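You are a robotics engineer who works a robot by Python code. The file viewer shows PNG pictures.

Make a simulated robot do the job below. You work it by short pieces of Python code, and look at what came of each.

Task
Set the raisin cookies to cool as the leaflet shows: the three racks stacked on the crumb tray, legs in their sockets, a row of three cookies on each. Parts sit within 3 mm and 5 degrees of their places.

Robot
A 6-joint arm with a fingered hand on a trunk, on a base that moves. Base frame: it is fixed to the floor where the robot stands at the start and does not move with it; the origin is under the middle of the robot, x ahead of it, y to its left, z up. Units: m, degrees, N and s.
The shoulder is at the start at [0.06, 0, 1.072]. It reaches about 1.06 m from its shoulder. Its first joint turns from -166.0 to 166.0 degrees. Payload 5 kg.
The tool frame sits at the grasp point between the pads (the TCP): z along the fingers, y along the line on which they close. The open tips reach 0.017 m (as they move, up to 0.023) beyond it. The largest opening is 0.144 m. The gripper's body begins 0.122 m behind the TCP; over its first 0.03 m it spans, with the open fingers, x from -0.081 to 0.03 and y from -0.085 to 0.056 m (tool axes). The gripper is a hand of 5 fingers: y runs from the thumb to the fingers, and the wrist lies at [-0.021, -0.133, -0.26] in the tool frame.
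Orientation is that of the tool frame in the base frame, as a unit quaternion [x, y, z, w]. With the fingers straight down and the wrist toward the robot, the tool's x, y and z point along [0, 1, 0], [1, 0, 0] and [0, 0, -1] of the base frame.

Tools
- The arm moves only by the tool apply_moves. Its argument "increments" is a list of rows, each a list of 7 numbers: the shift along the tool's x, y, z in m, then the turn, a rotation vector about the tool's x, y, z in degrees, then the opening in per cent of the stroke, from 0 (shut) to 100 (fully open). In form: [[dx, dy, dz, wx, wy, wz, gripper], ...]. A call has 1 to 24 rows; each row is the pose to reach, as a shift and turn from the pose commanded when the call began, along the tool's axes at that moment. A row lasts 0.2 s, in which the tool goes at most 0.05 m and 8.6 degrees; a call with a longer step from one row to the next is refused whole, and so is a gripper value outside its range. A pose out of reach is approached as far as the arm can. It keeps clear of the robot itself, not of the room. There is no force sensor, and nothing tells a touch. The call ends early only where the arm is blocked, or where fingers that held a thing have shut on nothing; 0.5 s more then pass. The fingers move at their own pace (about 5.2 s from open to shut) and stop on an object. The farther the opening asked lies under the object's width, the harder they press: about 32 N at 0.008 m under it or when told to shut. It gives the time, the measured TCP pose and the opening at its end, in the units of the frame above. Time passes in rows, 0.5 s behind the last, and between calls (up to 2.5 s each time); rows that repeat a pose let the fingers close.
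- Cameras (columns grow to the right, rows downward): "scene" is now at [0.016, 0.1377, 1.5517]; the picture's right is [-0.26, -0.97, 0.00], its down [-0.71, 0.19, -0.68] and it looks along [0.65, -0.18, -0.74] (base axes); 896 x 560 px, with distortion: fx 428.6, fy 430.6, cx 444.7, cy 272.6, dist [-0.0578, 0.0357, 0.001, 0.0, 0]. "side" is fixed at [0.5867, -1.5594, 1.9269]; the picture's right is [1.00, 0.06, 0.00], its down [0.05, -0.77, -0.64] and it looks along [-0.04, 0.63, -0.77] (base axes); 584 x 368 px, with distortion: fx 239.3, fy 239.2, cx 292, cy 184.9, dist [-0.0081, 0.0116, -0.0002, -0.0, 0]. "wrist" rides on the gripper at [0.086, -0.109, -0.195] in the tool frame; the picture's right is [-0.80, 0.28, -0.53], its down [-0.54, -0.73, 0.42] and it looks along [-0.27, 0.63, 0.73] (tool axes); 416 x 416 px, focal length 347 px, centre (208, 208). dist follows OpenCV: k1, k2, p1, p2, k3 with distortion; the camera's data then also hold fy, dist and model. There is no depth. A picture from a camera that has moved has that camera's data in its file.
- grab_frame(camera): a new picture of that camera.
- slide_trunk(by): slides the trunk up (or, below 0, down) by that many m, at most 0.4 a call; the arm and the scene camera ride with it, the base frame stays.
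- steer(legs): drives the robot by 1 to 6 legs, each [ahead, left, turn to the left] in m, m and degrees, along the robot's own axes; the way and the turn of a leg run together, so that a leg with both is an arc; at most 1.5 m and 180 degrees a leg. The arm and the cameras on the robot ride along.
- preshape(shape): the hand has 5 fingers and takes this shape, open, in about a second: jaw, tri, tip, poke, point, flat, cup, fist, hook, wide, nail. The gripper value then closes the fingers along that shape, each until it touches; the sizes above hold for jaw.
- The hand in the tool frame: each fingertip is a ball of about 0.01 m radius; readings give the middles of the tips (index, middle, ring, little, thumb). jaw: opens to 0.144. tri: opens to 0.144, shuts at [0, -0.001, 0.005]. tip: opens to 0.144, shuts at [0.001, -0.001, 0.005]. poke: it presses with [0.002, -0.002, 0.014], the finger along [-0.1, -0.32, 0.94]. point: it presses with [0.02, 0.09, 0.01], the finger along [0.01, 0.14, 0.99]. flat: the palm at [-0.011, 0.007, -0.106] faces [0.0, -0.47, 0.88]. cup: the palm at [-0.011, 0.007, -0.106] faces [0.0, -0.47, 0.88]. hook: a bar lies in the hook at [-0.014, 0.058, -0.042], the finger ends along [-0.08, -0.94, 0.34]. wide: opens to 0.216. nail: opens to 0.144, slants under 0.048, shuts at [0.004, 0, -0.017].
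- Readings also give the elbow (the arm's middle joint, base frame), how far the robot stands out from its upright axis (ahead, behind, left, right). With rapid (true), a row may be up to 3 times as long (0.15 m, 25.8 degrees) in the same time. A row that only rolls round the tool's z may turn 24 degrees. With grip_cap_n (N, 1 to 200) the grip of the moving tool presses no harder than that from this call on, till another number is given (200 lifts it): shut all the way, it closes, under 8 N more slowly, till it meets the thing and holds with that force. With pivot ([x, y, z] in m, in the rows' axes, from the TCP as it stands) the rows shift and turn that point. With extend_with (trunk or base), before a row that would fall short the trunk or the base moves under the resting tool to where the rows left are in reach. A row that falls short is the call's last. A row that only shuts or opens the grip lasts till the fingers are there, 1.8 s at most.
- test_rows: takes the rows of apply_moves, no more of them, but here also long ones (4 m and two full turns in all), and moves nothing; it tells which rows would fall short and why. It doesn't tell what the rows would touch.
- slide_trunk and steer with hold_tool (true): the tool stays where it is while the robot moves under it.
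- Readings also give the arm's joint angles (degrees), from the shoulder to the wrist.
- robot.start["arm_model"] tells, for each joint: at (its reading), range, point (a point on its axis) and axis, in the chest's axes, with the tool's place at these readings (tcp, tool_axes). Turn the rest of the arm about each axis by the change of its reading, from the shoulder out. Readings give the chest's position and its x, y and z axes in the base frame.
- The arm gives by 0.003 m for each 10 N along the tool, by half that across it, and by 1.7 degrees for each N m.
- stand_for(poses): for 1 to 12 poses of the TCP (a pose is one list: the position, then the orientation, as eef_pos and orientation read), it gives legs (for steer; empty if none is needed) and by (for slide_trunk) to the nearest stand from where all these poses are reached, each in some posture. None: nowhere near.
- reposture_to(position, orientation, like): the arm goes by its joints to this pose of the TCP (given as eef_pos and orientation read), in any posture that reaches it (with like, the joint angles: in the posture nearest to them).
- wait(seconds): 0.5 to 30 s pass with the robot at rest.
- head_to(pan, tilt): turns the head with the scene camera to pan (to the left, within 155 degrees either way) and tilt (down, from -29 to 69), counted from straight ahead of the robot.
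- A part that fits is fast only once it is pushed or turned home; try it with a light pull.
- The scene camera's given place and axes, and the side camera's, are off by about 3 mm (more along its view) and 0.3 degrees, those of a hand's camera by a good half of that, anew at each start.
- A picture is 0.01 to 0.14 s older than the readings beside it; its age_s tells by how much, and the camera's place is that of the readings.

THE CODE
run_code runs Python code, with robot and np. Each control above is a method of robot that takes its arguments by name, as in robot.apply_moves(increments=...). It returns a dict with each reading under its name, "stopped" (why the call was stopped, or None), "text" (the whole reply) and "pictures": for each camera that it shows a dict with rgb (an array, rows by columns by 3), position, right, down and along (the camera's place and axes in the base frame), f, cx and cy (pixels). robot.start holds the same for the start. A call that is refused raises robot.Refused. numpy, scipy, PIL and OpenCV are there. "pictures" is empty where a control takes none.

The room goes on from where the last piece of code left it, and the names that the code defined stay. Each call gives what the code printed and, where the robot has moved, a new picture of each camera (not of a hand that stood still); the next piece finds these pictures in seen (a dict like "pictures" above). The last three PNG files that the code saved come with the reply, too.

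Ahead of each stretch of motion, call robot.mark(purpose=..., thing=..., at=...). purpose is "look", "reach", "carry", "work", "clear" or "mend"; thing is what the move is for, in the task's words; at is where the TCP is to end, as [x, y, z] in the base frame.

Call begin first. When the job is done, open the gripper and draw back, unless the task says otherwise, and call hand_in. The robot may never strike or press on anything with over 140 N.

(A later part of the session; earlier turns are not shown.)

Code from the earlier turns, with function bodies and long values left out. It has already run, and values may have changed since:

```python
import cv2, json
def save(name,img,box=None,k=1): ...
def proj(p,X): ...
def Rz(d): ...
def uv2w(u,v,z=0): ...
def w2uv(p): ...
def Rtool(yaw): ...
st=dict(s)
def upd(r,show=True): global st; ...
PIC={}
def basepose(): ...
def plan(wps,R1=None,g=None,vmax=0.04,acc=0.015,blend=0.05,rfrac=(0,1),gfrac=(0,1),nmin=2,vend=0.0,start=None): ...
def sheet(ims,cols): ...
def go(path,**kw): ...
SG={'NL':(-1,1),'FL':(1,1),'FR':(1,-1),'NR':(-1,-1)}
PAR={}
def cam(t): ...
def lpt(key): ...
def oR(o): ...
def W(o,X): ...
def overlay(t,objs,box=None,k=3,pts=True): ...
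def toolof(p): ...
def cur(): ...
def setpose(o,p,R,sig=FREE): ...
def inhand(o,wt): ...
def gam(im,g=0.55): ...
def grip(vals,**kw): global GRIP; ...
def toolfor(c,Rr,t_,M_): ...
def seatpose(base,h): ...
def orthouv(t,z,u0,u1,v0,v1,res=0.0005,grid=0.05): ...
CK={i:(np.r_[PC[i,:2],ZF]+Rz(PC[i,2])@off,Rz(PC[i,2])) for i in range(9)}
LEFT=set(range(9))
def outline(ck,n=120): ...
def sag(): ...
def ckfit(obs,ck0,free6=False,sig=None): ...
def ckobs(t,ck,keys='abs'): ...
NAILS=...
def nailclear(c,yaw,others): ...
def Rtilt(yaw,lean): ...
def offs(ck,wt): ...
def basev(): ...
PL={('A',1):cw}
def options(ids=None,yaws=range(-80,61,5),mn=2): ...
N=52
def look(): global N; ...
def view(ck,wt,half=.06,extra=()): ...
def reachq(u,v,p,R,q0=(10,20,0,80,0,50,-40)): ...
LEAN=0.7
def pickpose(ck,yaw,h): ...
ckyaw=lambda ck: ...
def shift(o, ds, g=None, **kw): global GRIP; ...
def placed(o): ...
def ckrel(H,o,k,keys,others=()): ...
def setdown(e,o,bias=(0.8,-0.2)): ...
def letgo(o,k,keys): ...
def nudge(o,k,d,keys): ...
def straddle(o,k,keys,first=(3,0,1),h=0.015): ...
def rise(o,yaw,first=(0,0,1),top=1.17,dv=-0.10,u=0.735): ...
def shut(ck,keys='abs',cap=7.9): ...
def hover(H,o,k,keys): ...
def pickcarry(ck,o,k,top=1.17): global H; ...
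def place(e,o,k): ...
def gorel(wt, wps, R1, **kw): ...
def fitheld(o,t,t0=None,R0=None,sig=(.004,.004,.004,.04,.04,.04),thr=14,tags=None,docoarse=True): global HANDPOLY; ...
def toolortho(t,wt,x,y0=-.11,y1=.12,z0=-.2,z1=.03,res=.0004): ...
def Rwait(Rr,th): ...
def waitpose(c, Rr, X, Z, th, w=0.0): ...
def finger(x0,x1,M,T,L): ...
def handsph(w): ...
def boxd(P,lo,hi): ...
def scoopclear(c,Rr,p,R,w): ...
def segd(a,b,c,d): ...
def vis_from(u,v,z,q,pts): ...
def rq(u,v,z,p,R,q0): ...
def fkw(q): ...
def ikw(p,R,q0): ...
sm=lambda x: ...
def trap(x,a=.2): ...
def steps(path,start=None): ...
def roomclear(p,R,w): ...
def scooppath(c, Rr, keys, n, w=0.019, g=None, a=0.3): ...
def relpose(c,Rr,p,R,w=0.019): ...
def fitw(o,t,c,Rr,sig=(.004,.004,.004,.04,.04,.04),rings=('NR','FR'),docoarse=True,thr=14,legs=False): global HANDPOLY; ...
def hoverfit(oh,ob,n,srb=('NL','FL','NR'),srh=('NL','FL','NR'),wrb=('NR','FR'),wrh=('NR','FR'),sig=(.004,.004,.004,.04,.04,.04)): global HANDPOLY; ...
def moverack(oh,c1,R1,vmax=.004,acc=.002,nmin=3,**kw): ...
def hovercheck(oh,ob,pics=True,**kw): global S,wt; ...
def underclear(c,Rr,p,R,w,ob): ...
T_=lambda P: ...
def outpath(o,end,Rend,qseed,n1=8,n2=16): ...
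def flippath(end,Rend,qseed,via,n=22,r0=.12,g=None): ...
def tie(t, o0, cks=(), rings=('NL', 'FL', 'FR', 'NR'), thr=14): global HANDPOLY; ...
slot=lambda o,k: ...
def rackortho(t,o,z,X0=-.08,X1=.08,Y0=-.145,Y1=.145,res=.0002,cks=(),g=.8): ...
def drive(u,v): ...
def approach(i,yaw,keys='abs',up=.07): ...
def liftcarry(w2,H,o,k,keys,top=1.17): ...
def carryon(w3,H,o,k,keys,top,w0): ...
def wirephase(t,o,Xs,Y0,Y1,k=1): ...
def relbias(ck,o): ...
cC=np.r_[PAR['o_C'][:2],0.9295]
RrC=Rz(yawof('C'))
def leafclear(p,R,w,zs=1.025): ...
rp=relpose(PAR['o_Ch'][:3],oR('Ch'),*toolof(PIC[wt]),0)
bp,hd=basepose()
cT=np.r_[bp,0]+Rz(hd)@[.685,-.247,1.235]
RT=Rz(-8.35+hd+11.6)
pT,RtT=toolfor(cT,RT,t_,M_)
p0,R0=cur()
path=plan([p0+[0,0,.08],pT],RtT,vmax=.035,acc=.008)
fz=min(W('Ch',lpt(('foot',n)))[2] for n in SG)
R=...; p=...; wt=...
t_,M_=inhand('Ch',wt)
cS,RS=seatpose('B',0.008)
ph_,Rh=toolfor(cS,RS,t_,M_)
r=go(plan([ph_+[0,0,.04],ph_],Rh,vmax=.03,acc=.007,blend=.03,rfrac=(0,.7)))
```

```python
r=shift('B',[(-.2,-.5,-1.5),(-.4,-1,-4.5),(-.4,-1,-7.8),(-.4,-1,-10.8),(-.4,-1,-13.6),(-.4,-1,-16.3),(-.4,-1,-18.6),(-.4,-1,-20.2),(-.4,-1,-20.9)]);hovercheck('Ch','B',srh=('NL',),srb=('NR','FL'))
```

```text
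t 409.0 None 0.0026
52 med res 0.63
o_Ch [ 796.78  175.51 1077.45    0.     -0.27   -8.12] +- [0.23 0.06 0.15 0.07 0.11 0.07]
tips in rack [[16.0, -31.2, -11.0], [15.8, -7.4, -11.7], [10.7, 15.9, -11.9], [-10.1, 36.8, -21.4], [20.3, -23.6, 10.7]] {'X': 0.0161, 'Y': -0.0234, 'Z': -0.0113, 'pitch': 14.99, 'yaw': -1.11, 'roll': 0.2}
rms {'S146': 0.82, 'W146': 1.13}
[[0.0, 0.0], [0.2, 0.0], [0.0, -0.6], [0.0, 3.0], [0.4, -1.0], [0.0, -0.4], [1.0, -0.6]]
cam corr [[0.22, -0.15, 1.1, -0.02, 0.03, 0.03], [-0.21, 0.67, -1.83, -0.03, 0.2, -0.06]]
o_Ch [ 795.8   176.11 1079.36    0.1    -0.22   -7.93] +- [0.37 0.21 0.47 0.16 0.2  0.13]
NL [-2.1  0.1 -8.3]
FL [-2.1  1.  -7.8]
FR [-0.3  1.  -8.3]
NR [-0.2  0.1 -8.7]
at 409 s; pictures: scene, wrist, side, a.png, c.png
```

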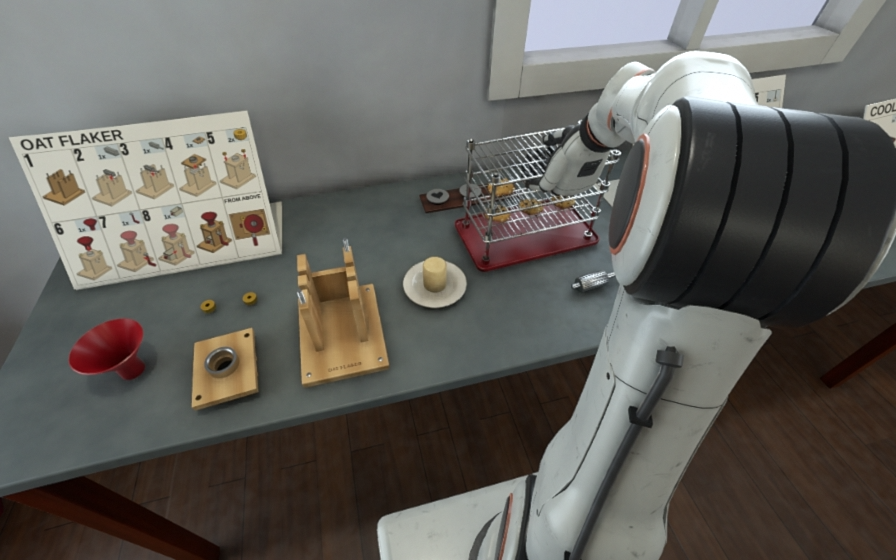

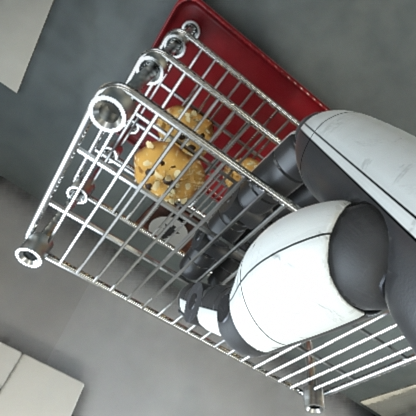

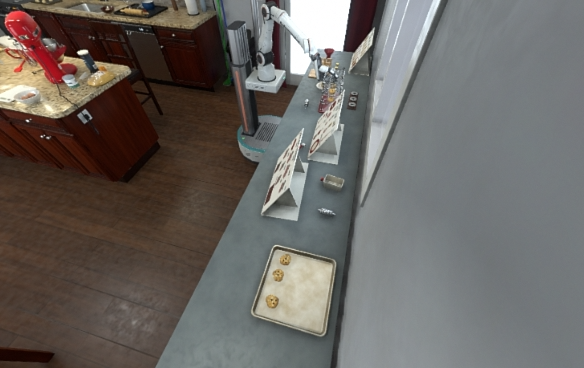

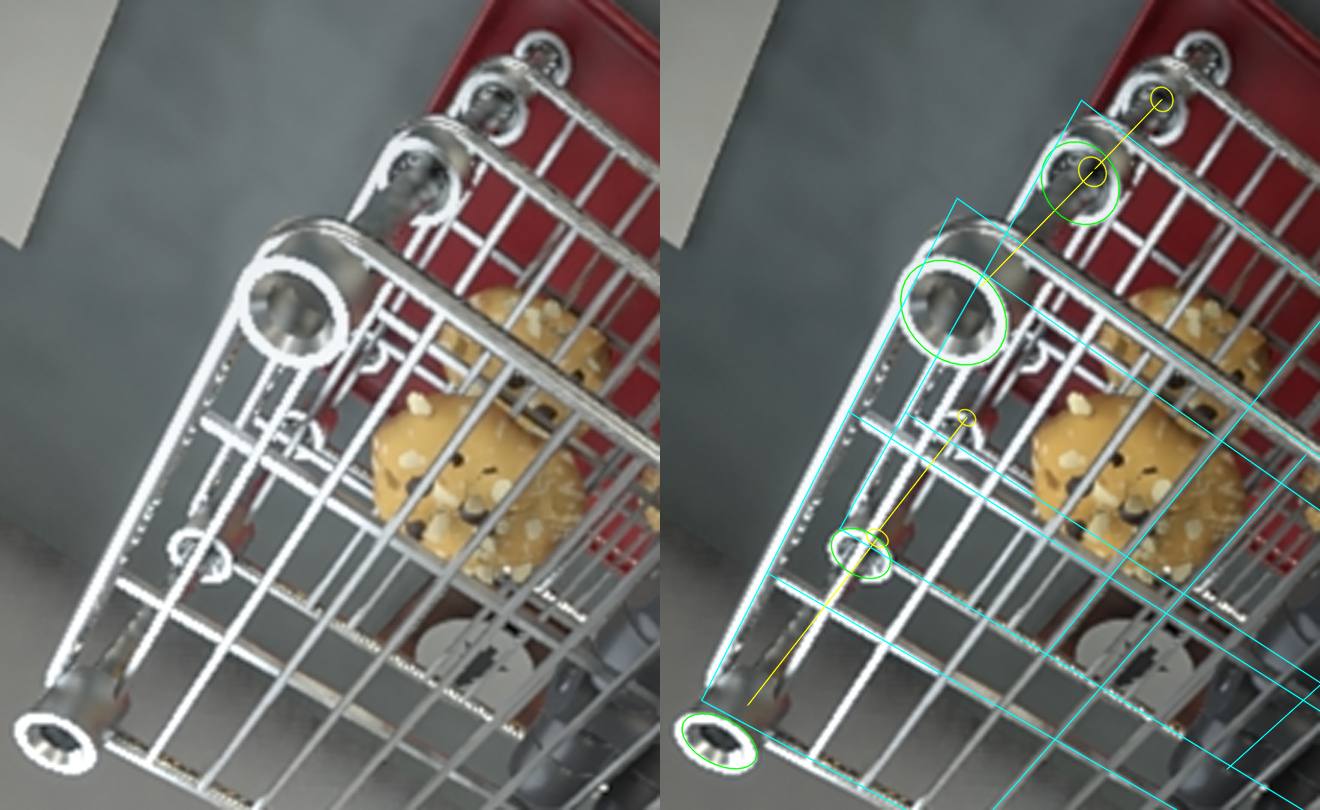

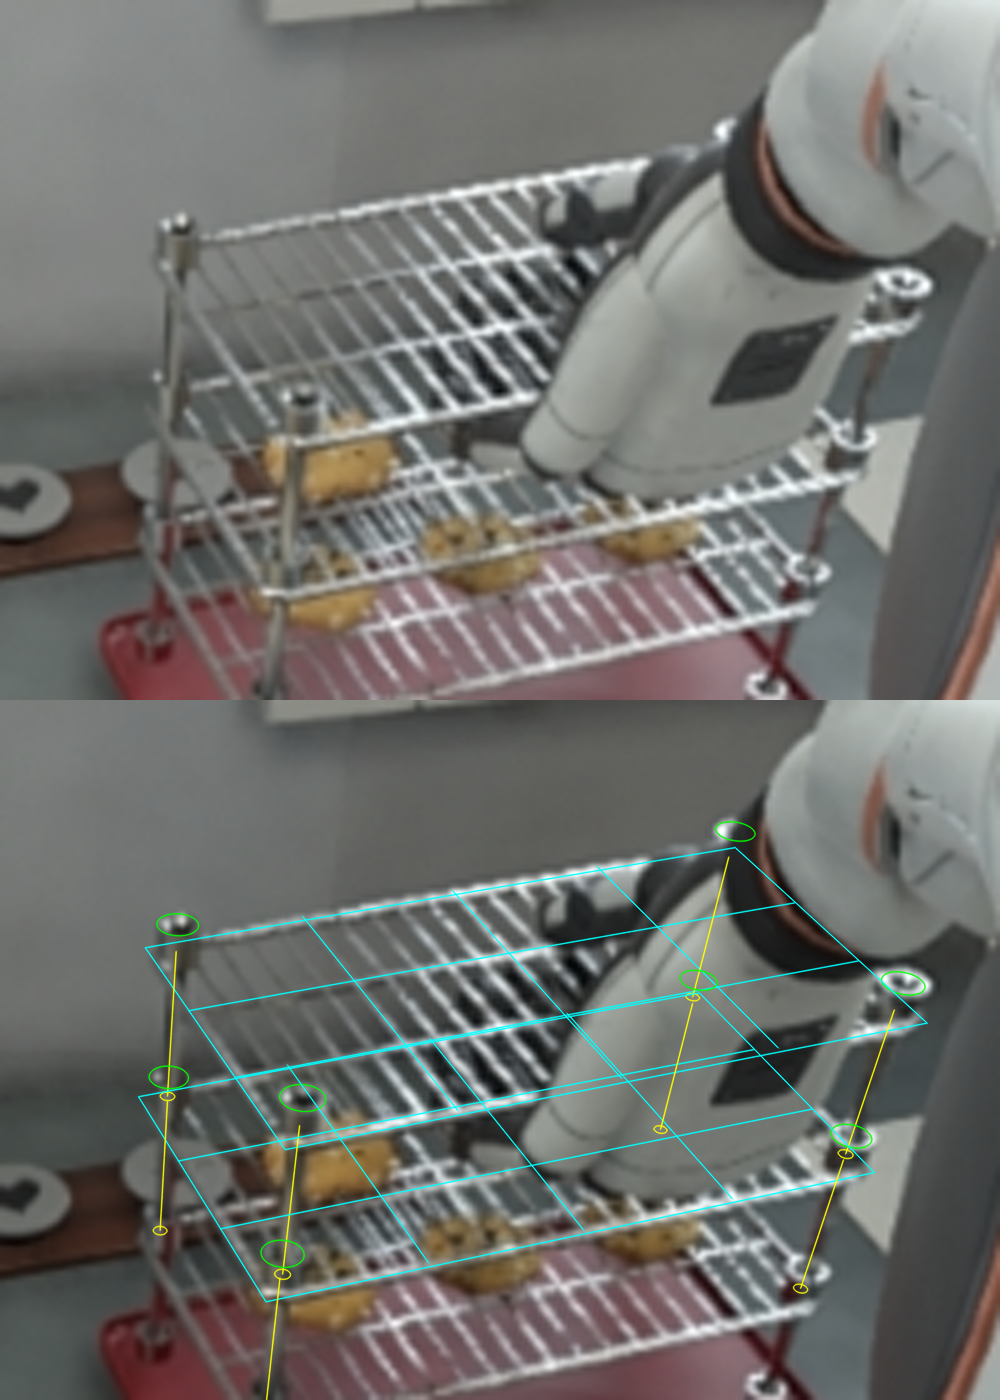

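```python
r=shift('B',[(.2,0,-1.2),(.3,0,-2)]);cS,RS=seatpose('B',-.0104)
robot.mark(purpose='clear',thing='third rack',at=waitpose(cS,RS,-.11,-.017,15,.018)[0].tolist())
r=grip([12.5]);hovercheck('Ch','B',srh=('NL',),srb=('NR',))
```

```text
t 409.7 None 0.0027
t 411.2 None w 0.0177 [[0.0082, 0.0191, 0.0058], [-0.0162, 0.0196, 0.0068], [-0.0387, 0.0199, 0.0005], [-0.0603, 0.0278, -0.018], [0.0006, -0.0195, 0.0034]]
56 med res 0.78
o_Ch [ 797.51  176.08 1076.35    0.19   -0.26   -8.14] +- [0.18 0.05 0.14 0.06 0.1  0.06]
tips in rack [[13.0, -31.6, -21.3], [14.3, -7.3, -22.1], [8.5, 15.4, -20.9], [-11.0, 37.3, -23.9], [20.8, -24.0, 16.6]] {'X': 0.0157, 'Y': -0.0234, 'Z': -0.0126, 'pitch': 14.97, 'yaw': -1.04, 'roll': 0.29}
rms {'S147': 0.32, 'W147': 1.18}
[[0.0, 0.0], [0.2, 0.0], [-0.2, 0.4], [0.4, -0.4], [-0.2, -0.2], [1.2, -0.6]]
cam corr [[-0.05, 0.13, 0.31, -0.06, 0.02, -0.08], [-0.06, 0.64, -0.79, 0.08, 0.12, -0.05]]
o_Ch [ 797.06  176.49 1077.05    0.19   -0.2    -8.04] +- [0.36 0.22 0.5  0.17 0.19 0.13]
NL [ -0.7   0.9 -10.4]
FL [ -0.7   1.5 -10. ]
FR [  0.7   1.5 -10.8]
NR [  0.7   0.9 -11.2]
at 411 s; pictures: scene, wrist, side, a.png, c.png
```

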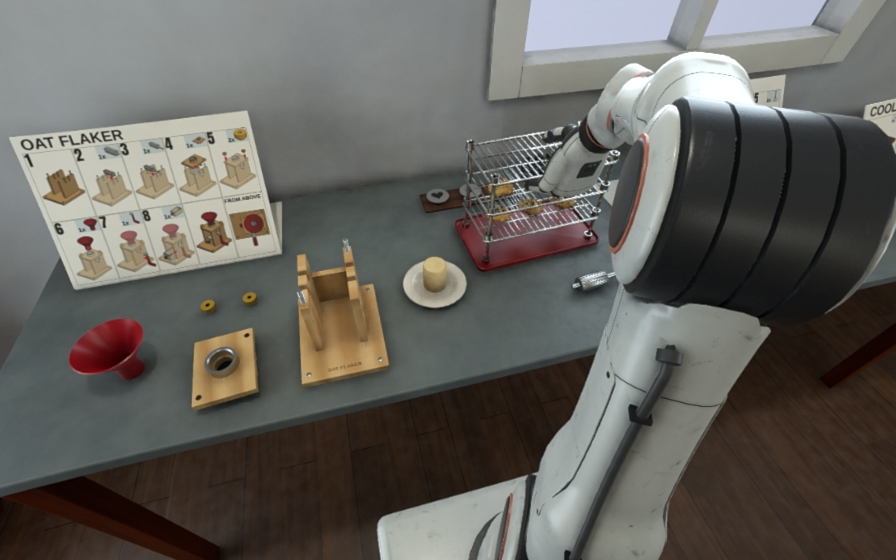

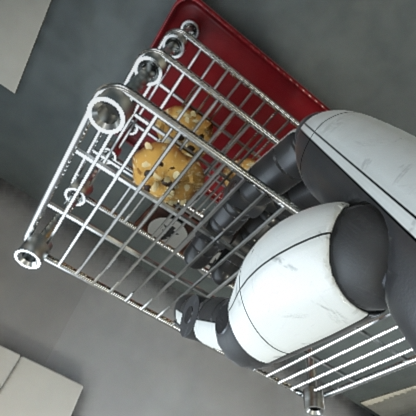

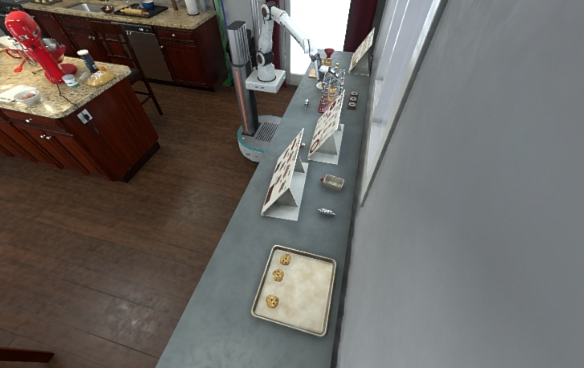

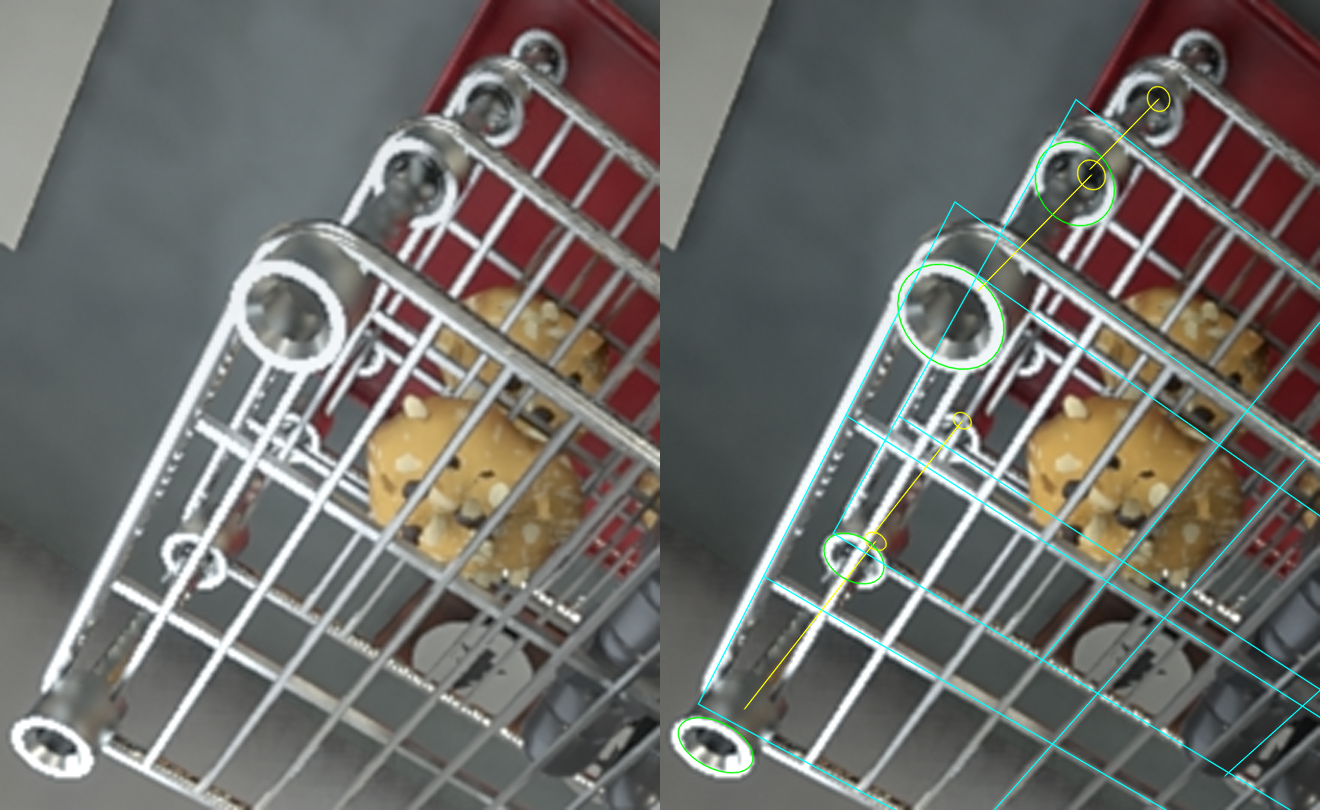

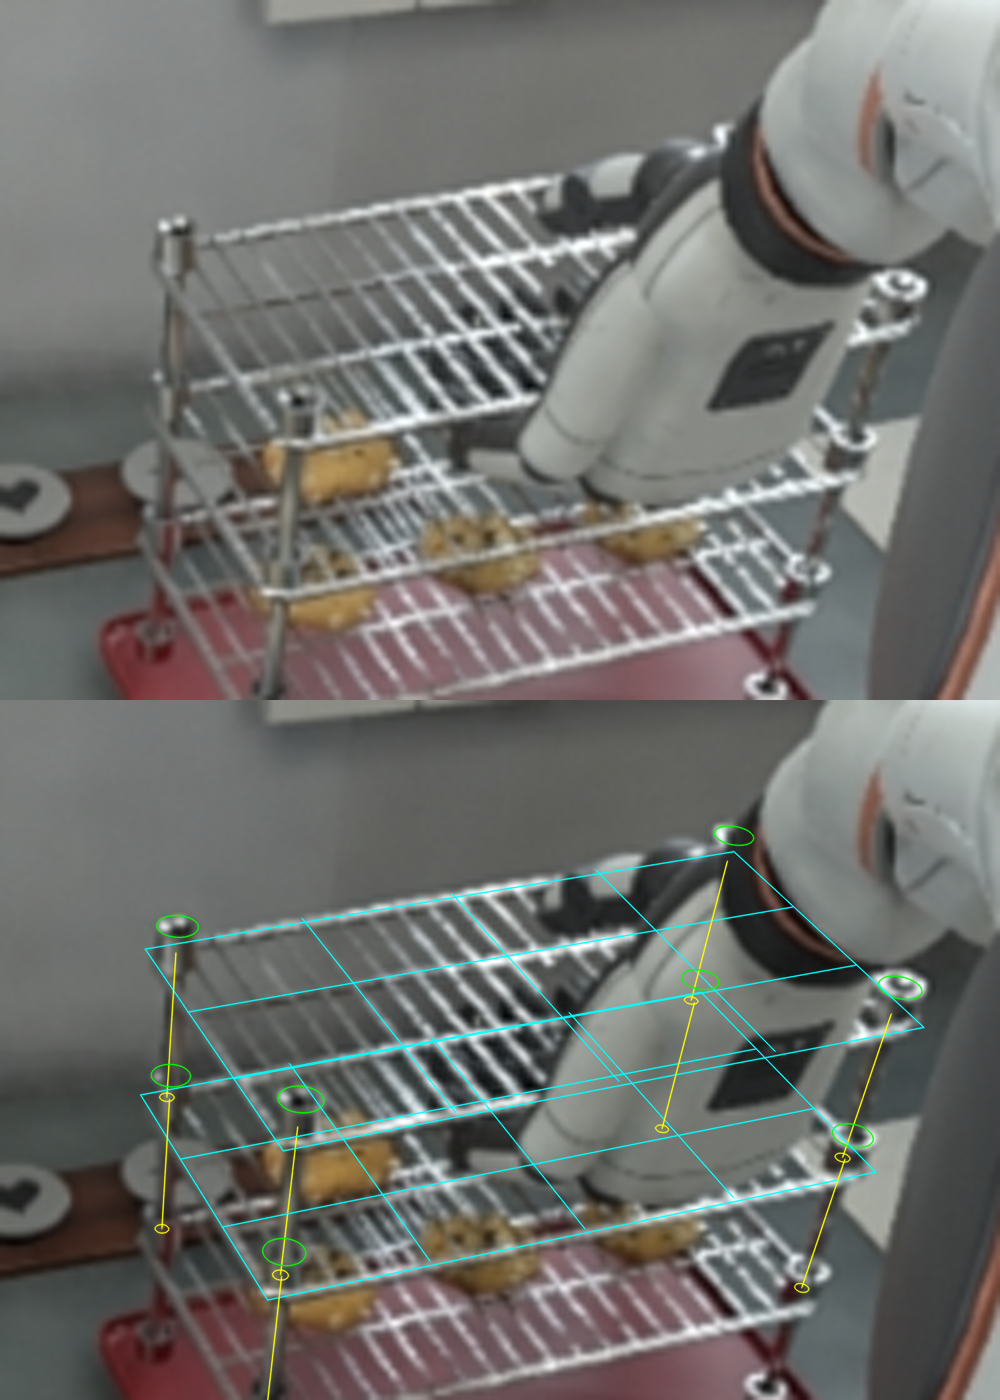

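```python
setpose('C',cS+RS@[0,.0005,0],RS)
p0,R0=cur();p1=p0+RS@[-.128,0,.003]
r=go(plan([p1],vmax=.02,acc=.005));wt=look();S='S%d'%N
im=overlay(S,['T','A','B','C'],box=(435,110,645,280),k=6,pts=False)
for k in PL:
    P=outline(PL[k],90);cv2.polylines(im,[np.round(((proj(cam(S),P)-[435,110]+.5)*6-.5)*16).astype(np.int32)],True,(255,0,255),1,cv2.LINE_AA,4)
save('a.png',im)
options(yaws=range(-180,180,5),mn=-2)
save('b.png',gam(orthouv('W116',0.864,0.65,0.85,-1.28,-0.93,res=0.0003,grid=.02),.8))
```

```text
t 414.5 rows 12 pos [0.6793, 0.1694, 1.0757] err mm [ 0.  -0.5 -0.5] rot err [-0.41 -0.01 -0.03] w 0.0177 q [41.8, -6.3, 0.0, 120.9, 26.2, 49.9, 98.0] chest [0.1812, 0.5545, 1.0522]
0 [ 0.752 -1.002] 130:(-2,33|268) 135:(1,36|273) 140:(5,39|278) 145:(4,42|283) 150:(3,45|288) 155:(1,47|293) 160:(0,49|298) 165:(0,46|303) 170:(0,43|308) 175:(0,40|313)
1 [ 0.739 -1.079] -155:(-1,19|118) -150:(2,14|123) -145:(5,10|128) -140:(9,6|133) 35:(-2,11|308) 40:(2,7|313)
2 [ 0.746 -1.186] -170:(-2,50|241) -165:(0,50|246) -160:(2,50|251) -155:(5,50|256) -150:(7,47|261) -145:(10,41|266) -140:(7,36|271) -135:(4,30|276) -130:(2,25|281) -125:(0,20|286) -120:(-2,16|291) 30:(0,48|81) 35:(2,43|86) 40:(-1,39|91)
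at 415 s; pictures: scene, wrist, side, a.png, b.png
```

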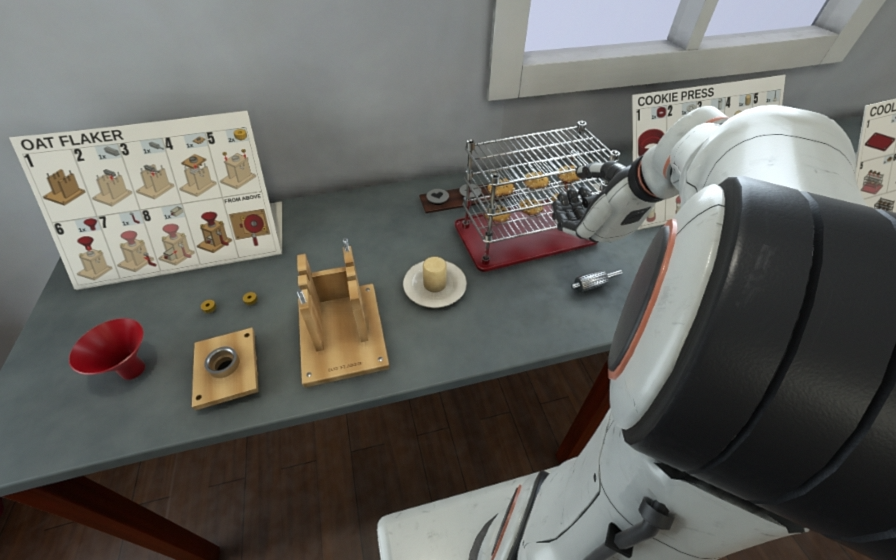

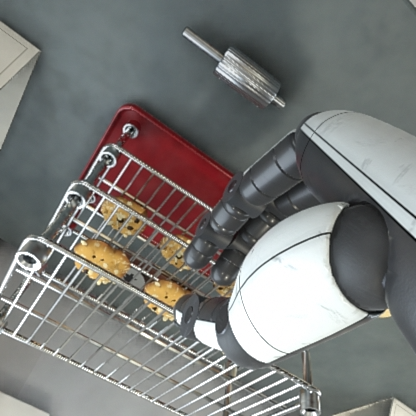

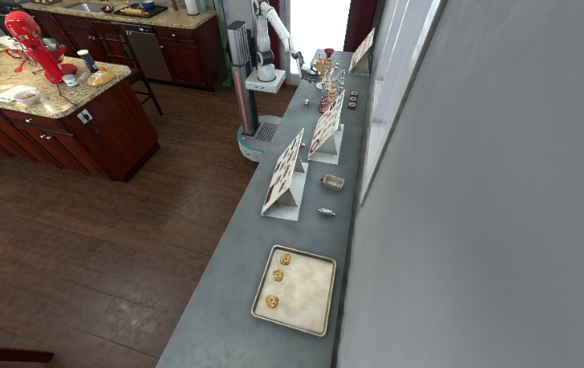

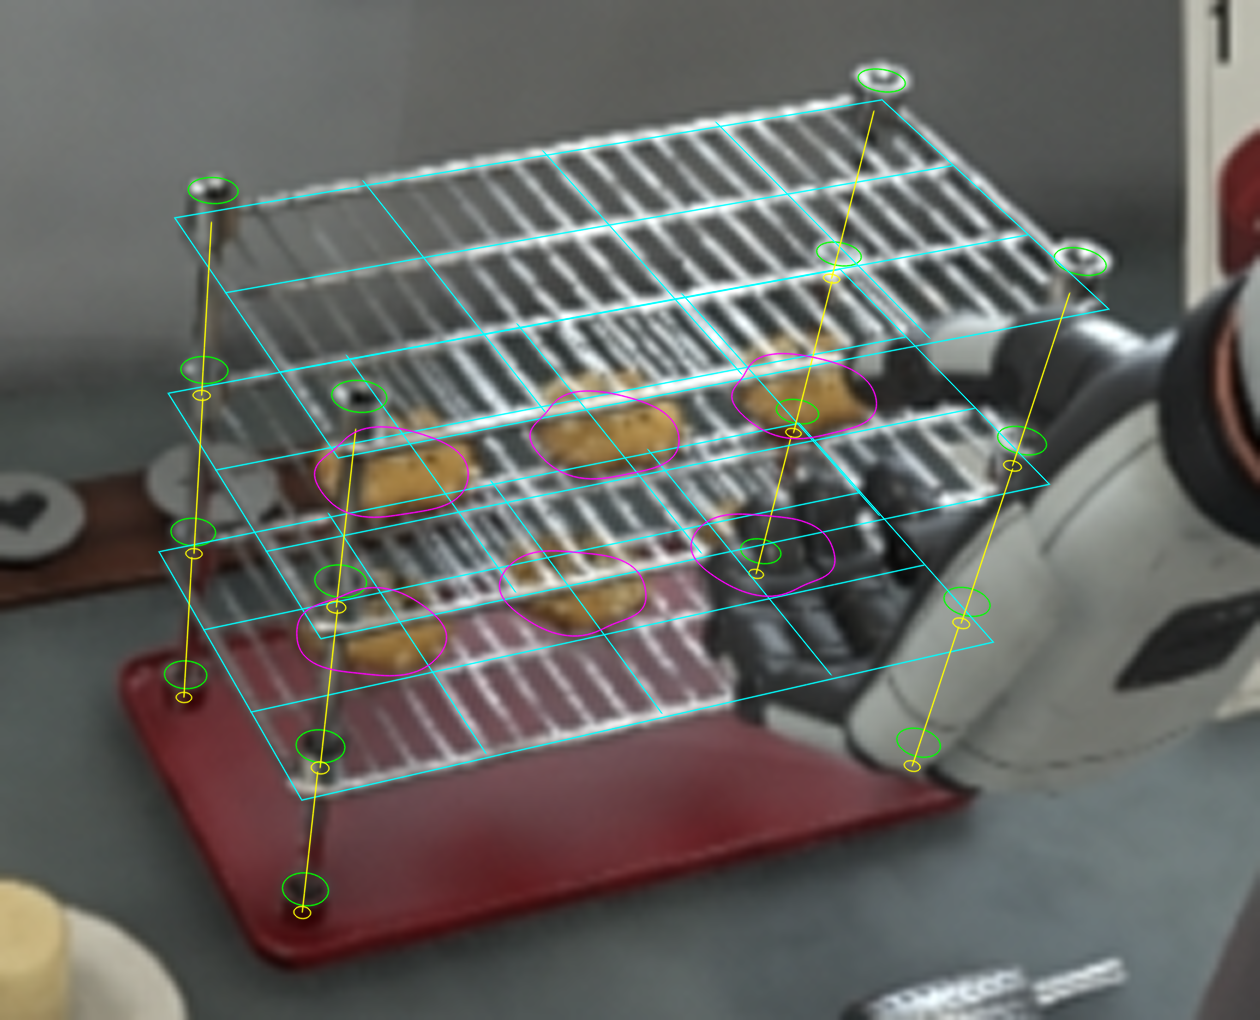

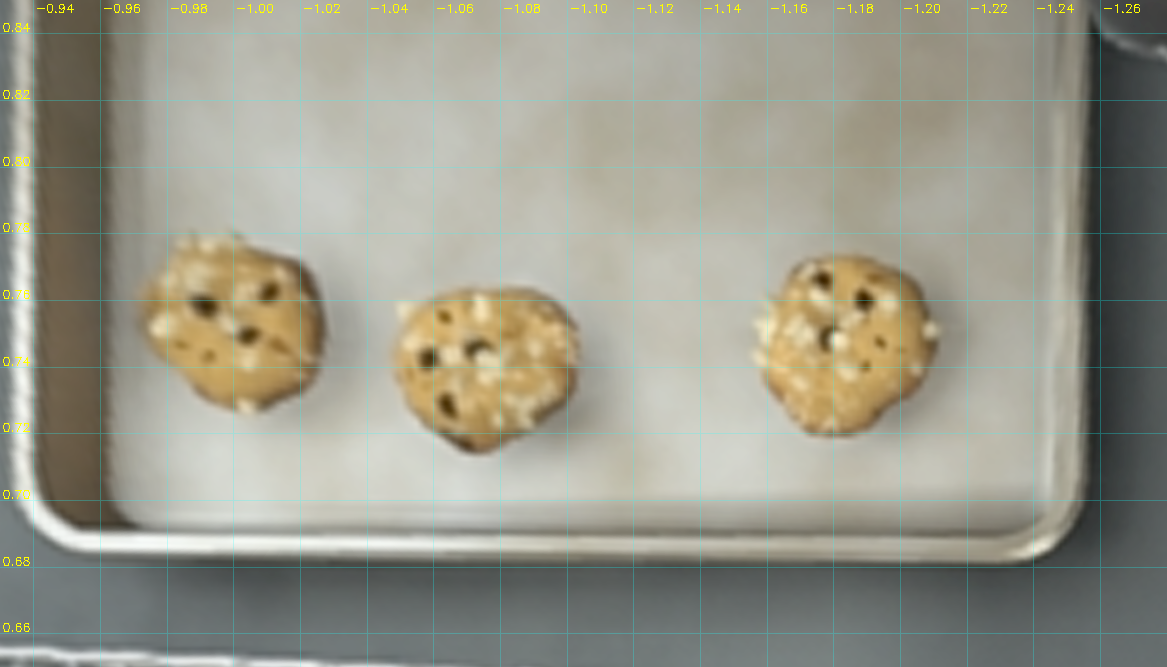

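```python
for t in PIC:
    s_=PIC[t].get('st',{})
    if t[0]=='W' and s_.get('shape')=='nail' and s_['grip_width']>.047: print(t,s_['grip_width'],s_['fingertips'][0],s_['fingertips'][4],w2uv(toolof(PIC[t])[0]).round(3))
print(NAILS.round(4).tolist())
for i,ys in[(2,(30,35,40)),(1,(-10,-5,0,15,20,25,30,35)),(0,(-57,-50,-40,-30,-25,-20))]:
    for y in ys:
        d=Rtool(y)[:,1];print(i,y,round((y-ckyaw(CK[i]))%360),[nailclear(CK[i][0]+d*s,y,LEFT-{i}) for s in(0,.003,.01,.015,.02,.03)])
save('a.png',np.hstack([toolortho('S115','W115',0,-.1,.1,-.12,.03,.0003),toolortho('S126','W126',0,-.1,.1,-.12,.03,.0003)]))
```

```text
W34 0.0588 [0.0007, 0.0365, -0.0079] [0.001, -0.0378, -0.0065] [ 0.753 -1.008  0.907]
W35 0.0576 [0.0002, 0.0391, -0.0072] [0.0007, -0.0399, -0.0089] [ 0.753 -1.005  0.869]
W37 0.0505 [0.0019, 0.0345, -0.0135] [0.0014, -0.0372, -0.0144] [ 0.833 -1.023  0.873]
W38 0.0505 [0.0019, 0.0345, -0.0135] [0.0014, -0.0372, -0.0144] [ 0.835 -1.021  0.863]
W104 0.1363 [0.0004, 0.081, 0.0033] [0.0006, -0.0832, 0.0031] [ 0.698 -1.143  1.172]
[[0.0, -0.035, 0.0125, 0.0105], [0.0, -0.0414, 0.0144, 0.0109], [0.0, -0.0478, 0.0163, 0.0113], [0.0, -0.0542, 0.0182, 0.0117], [0.0, -0.0606, 0.0201, 0.0121], [0.0, -0.067, 0.022, 0.0125], [0.0, 0.034, 0.011, 0.009], [0.0, 0.0392, 0.013, 0.0095], [0.0, 0.0445, 0.015, 0.01], [0.0, 0.0498, 0.017, 0.0105], [0.0, 0.055, 0.019, 0.011], [0.0, 0.0592, 0.0255, 0.0112], [0.0, 0.0635, 0.032, 0.0115], [0.0, 0.0677, 0.0385, 0.0118], [0.0, 0.072, 0.045, 0.012]]
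2 30 82 [(0, 48), (2, 48), (7, 47), (11, 47), (14, 48), (21, 48)]
2 35 87 [(2, 43), (5, 43), (9, 42), (13, 42), (16, 42), (23, 42)]
2 40 92 [(-1, 39), (1, 38), (6, 36), (10, 36), (14, 35), (21, 36)]
1 -10 263 [(-10, 44), (-10, 45), (-11, 47), (-8, 47), (-3, 46), (6, 43)]
1 -5 268 [(-10, 41), (-11, 42), (-11, 43), (-8, 45), (-3, 47), (6, 43)]
1 0 273 [(-9, 38), (-11, 39), (-11, 40), (-7, 41), (-2, 42), (7, 44)]
1 15 288 [(-10, 28), (-11, 28), (-7, 28), (-3, 28), (1, 29), (10, 31)]
1 20 293 [(-11, 24), (-10, 24), (-5, 24), (-1, 24), (3, 24), (11, 25)]
1 25 298 [(-10, 20), (-7, 20), (-2, 19), (2, 19), (6, 19), (13, 20)]
1 30 303 [(-6, 15), (-4, 15), (1, 15), (4, 15), (8, 14), (15, 15)]
1 35 308 [(-2, 11), (0, 11), (4, 10), (7, 10), (11, 10), (17, 9)]
0 -57 82 [(-10, 29), (-11, 29), (-8, 29), (-5, 29), (-2, 30), (5, 33)]
0 -50 89 [(-10, 34), (-8, 34), (-4, 34), (-1, 35), (2, 36), (8, 40)]
0 -40 99 [(-4, 40), (-2, 40), (4, 42), (6, 43), (9, 45), (13, 43)]
0 -30 109 [(-7, 46), (-4, 47), (2, 48), (7, 46), (11, 45), (19, 42)]
0 -25 114 [(-8, 48), (-5, 49), (1, 46), (6, 45), (10, 43), (19, 42)]
0 -20 119 [(-9, 48), (-6, 47), (0, 44), (5, 43), (9, 42), (19, 41)]
at 415 s; pictures: a.png
```

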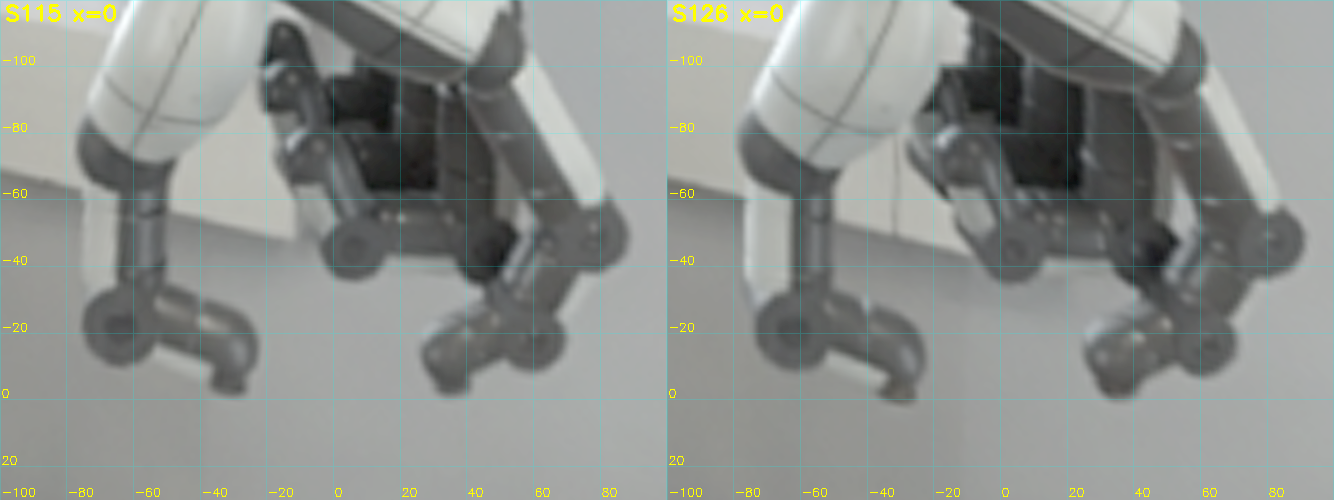

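```python
I,YAW,KEYS=2,35,'acs'
print([reachq(.06,v,*pickpose(CK[I],YAW,h)) for v in(-.9,-.95) for h in(.8697,.96)])
p0,R0=cur();b=basev();end=uv2w(.70,b[1]-.25,1.19)
path=flippath(end,Rtilt(-72,LEAN),(18,20,0,60,-55,80,45),[p0+[-.005,0,.085]],24,.08);print(len(path),steps(path))
cC2,RC2=PAR['o_C'][:3],oR('C');cl=[dict(underclear(cC2,RC2,p,R,.018,'B'),**leafclear(p,R,.018,1.09)) for p,R,g in path];print({k:min(c[k] for c in cl) for k in cl[0]})
```

```text
[(array([  36.,   49.,    0.,   67.,   20.,   77., -123.]), np.float64(0.0)), (array([  36.,   44.,    0.,   62.,   14.,   86., -120.]), np.float64(0.0)), (array([  32.,   44.,    0.,   75.,   24.,   71., -121.]), np.float64(0.0)), (array([  32.,   39.,    0.,   71.,   18.,   80., -117.]), np.float64(0.0))]
q end [ 16.  10.   0.  78. -50.  78.  28.] 0.0
24 (np.float64(0.0091), np.float64(7.7))
{'fingers': 33, 'thumb': 29, 'cookie': 92, 'lower': 56, 'press': 149, 'tower': 578, 'stack': 14}
at 415 s; pictures: none, as the robot has not moved
```

```python
for y_ in(-55,-60,-65,-70):
    path=flippath(end,Rtilt(y_,LEAN),(18,20,0,60,-55,80,45),[p0+[-.005,0,.085]],24,.08)
    if steps(path)[1]<8.5: break
print(y_,steps(path))
robot.mark(purpose='reach',thing='raisin cookie',at=pickpose(CK[I],YAW,.8697)[0].tolist())
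r=go(path);wt=look();SREF2='S%d'%N
if r and not r['stopped']:
    r=upd(robot.preshape(shape='nail'),show=False);GRIP=100
    r=drive(0.065,basev()[1]-1.497);print(basev())
    if not r['stopped']: ck=approach2=None
def approach(i,yaw,keys='abs',up=.07,h=.889,off=0.,g=33):
    tg,R=pickpose(CK[i],yaw,h);tg=tg+Rtool(yaw)[:,1]*off
    r=go(plan([tg+[0,0,up],tg],R,g=g,vmax=0.045,acc=0.012,rfrac=(0,0.85),nmin=20 if GRIP>50 else 2,gfrac=(0,.55)))
    if r is None: return
    wt=look();ck=CK[i]
    for _ in range(2): ck=ckfit(ckobs(wt,ck,keys),ck)
    print(wt,((ck[0]-CK[i][0])*1000).round(1),offs(ck,wt));save('a.png',sheet(view(ck,wt,.09),2));return ck
if not st['stopped']: ck=approach(I,YAW,KEYS,h=.891,off=.002)
```

```text
q end [ 20.   7.   0.  82. -35.  67.  10.] 0.0
-55 (np.float64(0.0091), np.float64(8.1))
t 420.2 rows 24 pos [0.7537, 0.1816, 1.1907] err mm [ 1.1 -1.5  1.3] rot err [ 0.15 -0.13  0.1 ] w 0.0177 q [20.0, 7.1, 0.0, 81.0, -34.7, 67.4, 9.0] chest [0.1817, 0.5545, 1.0522]
{'stopped': None, 't': 428.8, 'eef_pos': [0.4577, -1.2879, 1.191], 'orientation': [0.951, 0.309, 0.003, 0.004], 'grip_width': 0.1314, 'joint angles': [20.1, 7.1, 0.0, 81.1, -34.6, 67.4, 9.0], 'robot x, y, heading': [-0.1194, -0.9226, -11.1], 'chest position': [-0.1202, -0.9245, 1.0517]}
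[ 0.0682 -0.9298]
t 434.1 rows 21 pos [0.4964, -1.3098, 0.8738] err mm [ 0.5  1.1 -0.3] rot err [ 0.    0.18 -0.33] w 0.0452 q [34.6, 43.1, 0.0, 73.6, 21.3, 74.8, -120.9] chest [-0.1198, -0.925, 1.0517]
W150 [-0.9  0.1  0. ] {'idx': np.float64(11.8), 'th': np.float64(9.0), 'lat': np.float64(-0.0), 'h': array([26.8, 28.4])}
at 434 s; pictures: scene, wrist, side, a.png
```

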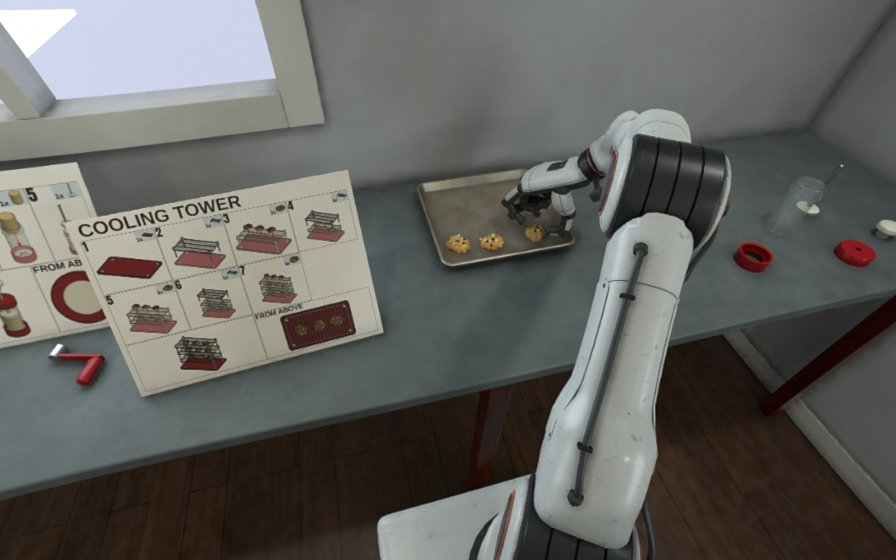

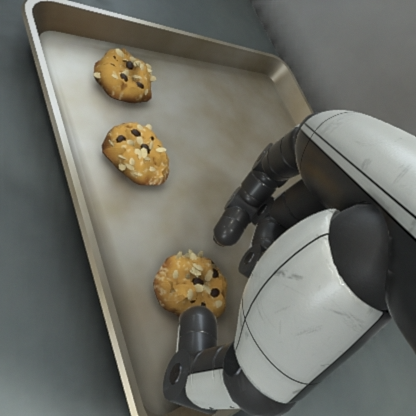

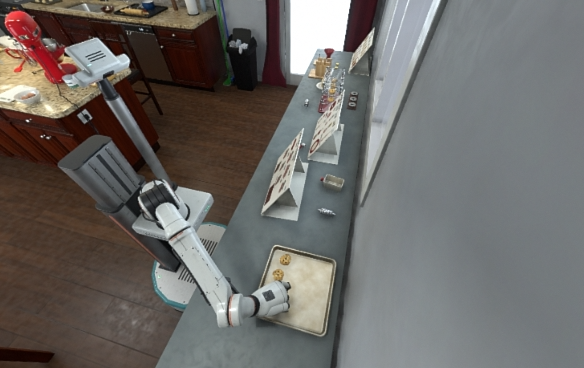

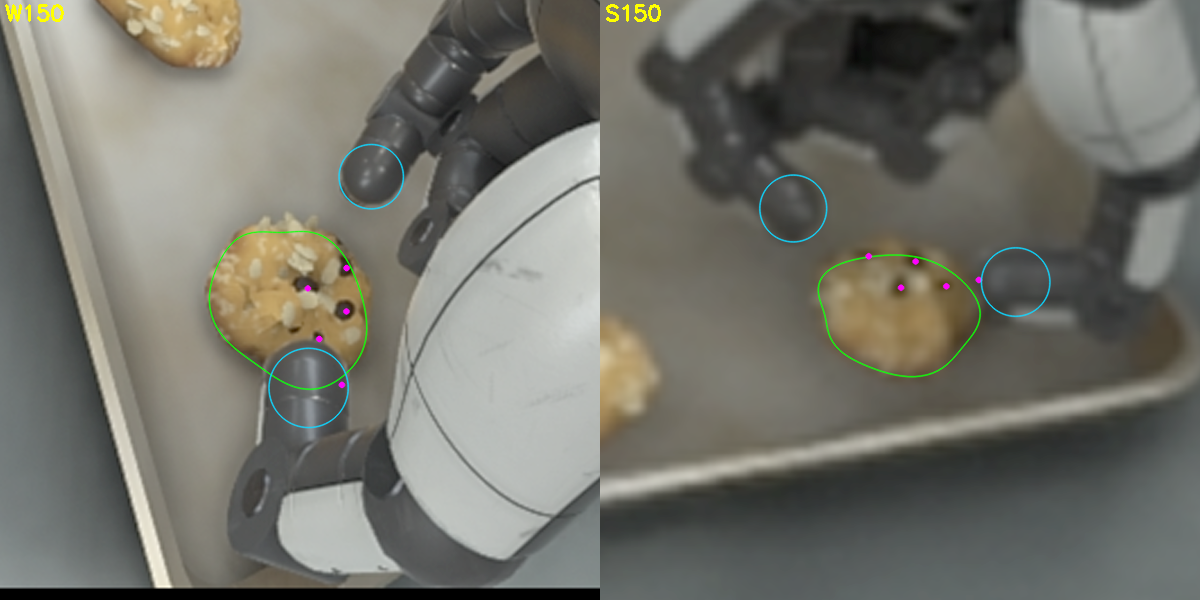

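```python
wt='W%d'%N
for ks in('ab','abc'):
    c_=ckfit(ckobs(wt,ck,ks),ck);print(ks,((c_[0]-CK[I][0])*1000).round(1),round(ckyaw(c_),1),offs(c_,wt))
ck=(0.5*(ck[0]+c_[0]),c_[1])
for i in(0,1):
    c_=CK[i]
    for _ in range(2): c_=ckfit(ckobs(wt,c_,'abc'),c_)
    print(i,((c_[0]-CK[i][0])*1000).round(1),round(ckyaw(c_),1))
OFFL=0.001
def land(ck,yaw,keys='abs',h=0.871):
    tg,R=pickpose(ck,yaw,h);tg=tg+Rtool(yaw)[:,1]*OFFL
    r=go(plan([tg+[0,0,.011],tg],R,vmax=.006,acc=.004,blend=.003));wt=look();ck2=ckfit(ckobs(wt,ck,keys),ck);o=offs(ck2,wt);print(wt,o,'sag',sag(),((ck2[0]-ck[0])*1000).round(1))
    return ck2,(o['idx']>4 and o['th']>7.8 and o['h'].mean()<13.8 and abs(o['lat'])<3.5),wt
DV=-0.15
e=pickcarry(ck,'C',1,top=1.175)
```

```text
ab [-0.2  1.   0. ] -53.6 {'idx': np.float64(10.7), 'th': np.float64(10.1), 'lat': np.float64(0.4), 'h': array([26.8, 28.4])}
abc [0.1 1.5 0. ] -55.4 {'idx': np.float64(10.3), 'th': np.float64(10.4), 'lat': np.float64(0.6), 'h': array([26.8, 28.4])}
0 [-2.1  0.3 -0. ] -135.3
1 [-0.2  1.5  0. ] 88.1
t 435.8 rows 6 pos [0.494, -1.3114, 0.8579] err mm [ 0.6 -0.8  3.5] rot err [-0.17 -0.36  0.12] w 0.046 q [34.9, 44.2, 0.0, 74.4, 22.9, 73.3, -122.9] chest [-0.1204, -0.9247, 1.0518]
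W151 {'idx': np.float64(7.6), 'th': np.float64(11.3), 'lat': np.float64(0.8), 'h': array([10.6, 10.5])} sag [0.5 0.7 3.9] [0.  0.1 0. ]
t 436.9 None w 0.0437 [[0.0021, 0.0323, -0.0173], [-0.0128, -0.0061, -0.0763], [-0.0348, -0.0095, -0.0853], [-0.0505, -0.0109, -0.0944], [0.0016, -0.0313, -0.0186]]
W152 {'idx': np.float64(6.0), 'th': np.float64(8.5), 'lat': np.float64(1.6), 'h': array([11.5, 11.8])} [1.2 1.4 0. ] 0.0638
438.1 None 0.042
slip px [[-1.3, 0.1], [-0.9, 0.2]]
t 441.1 rows 13 pos [0.5145, -1.2083, 1.1746] err mm [ 1.5 -3.3  0.4] rot err [ 0.3  -0.15  0.5 ] w 0.042 q [21.3, 11.0, 0.0, 78.4, -0.2, 66.6, -47.9] chest [-0.12, -0.9243, 1.0517]
slip px [[-0.4, -0.1], [-0.0, -0.3]]
{'stopped': None, 't': 448.3, 'eef_pos': [0.82, 0.2233, 1.1759], 'orientation': [0.768, 0.64, 0.006, 0.004], 'grip_width': 0.042, 'joint angles': [21.2, 10.9, 0.0, 78.5, -0.5, 66.4, -47.2], 'robot x, y, heading': [0.1957, 0.5294, -13.1], 'chest position': [0.1961, 0.5299, 1.0504]}
[0.0855 0.5585]
slip px [[-0.0, 0.3], [0.2, 0.2]]
t 450.0 rows 7 pos [0.8107, 0.2507, 1.079] err mm [ 1.3  0.9 -1.6] rot err [ 0.09 -0.21 -0.17] w 0.042 q [19.5, 7.7, 0.0, 96.0, 8.6, 50.0, -48.7] chest [0.1971, 0.5299, 1.0512]
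W156 tied 24 36 med res 0.7 moved [ 0.5 -0.8 -0.8] [0.23 0.17 0.  ]
W156 cookie off [2.5 0.3 7.6]
at 450 s; pictures: scene, wrist, side, a.png
```

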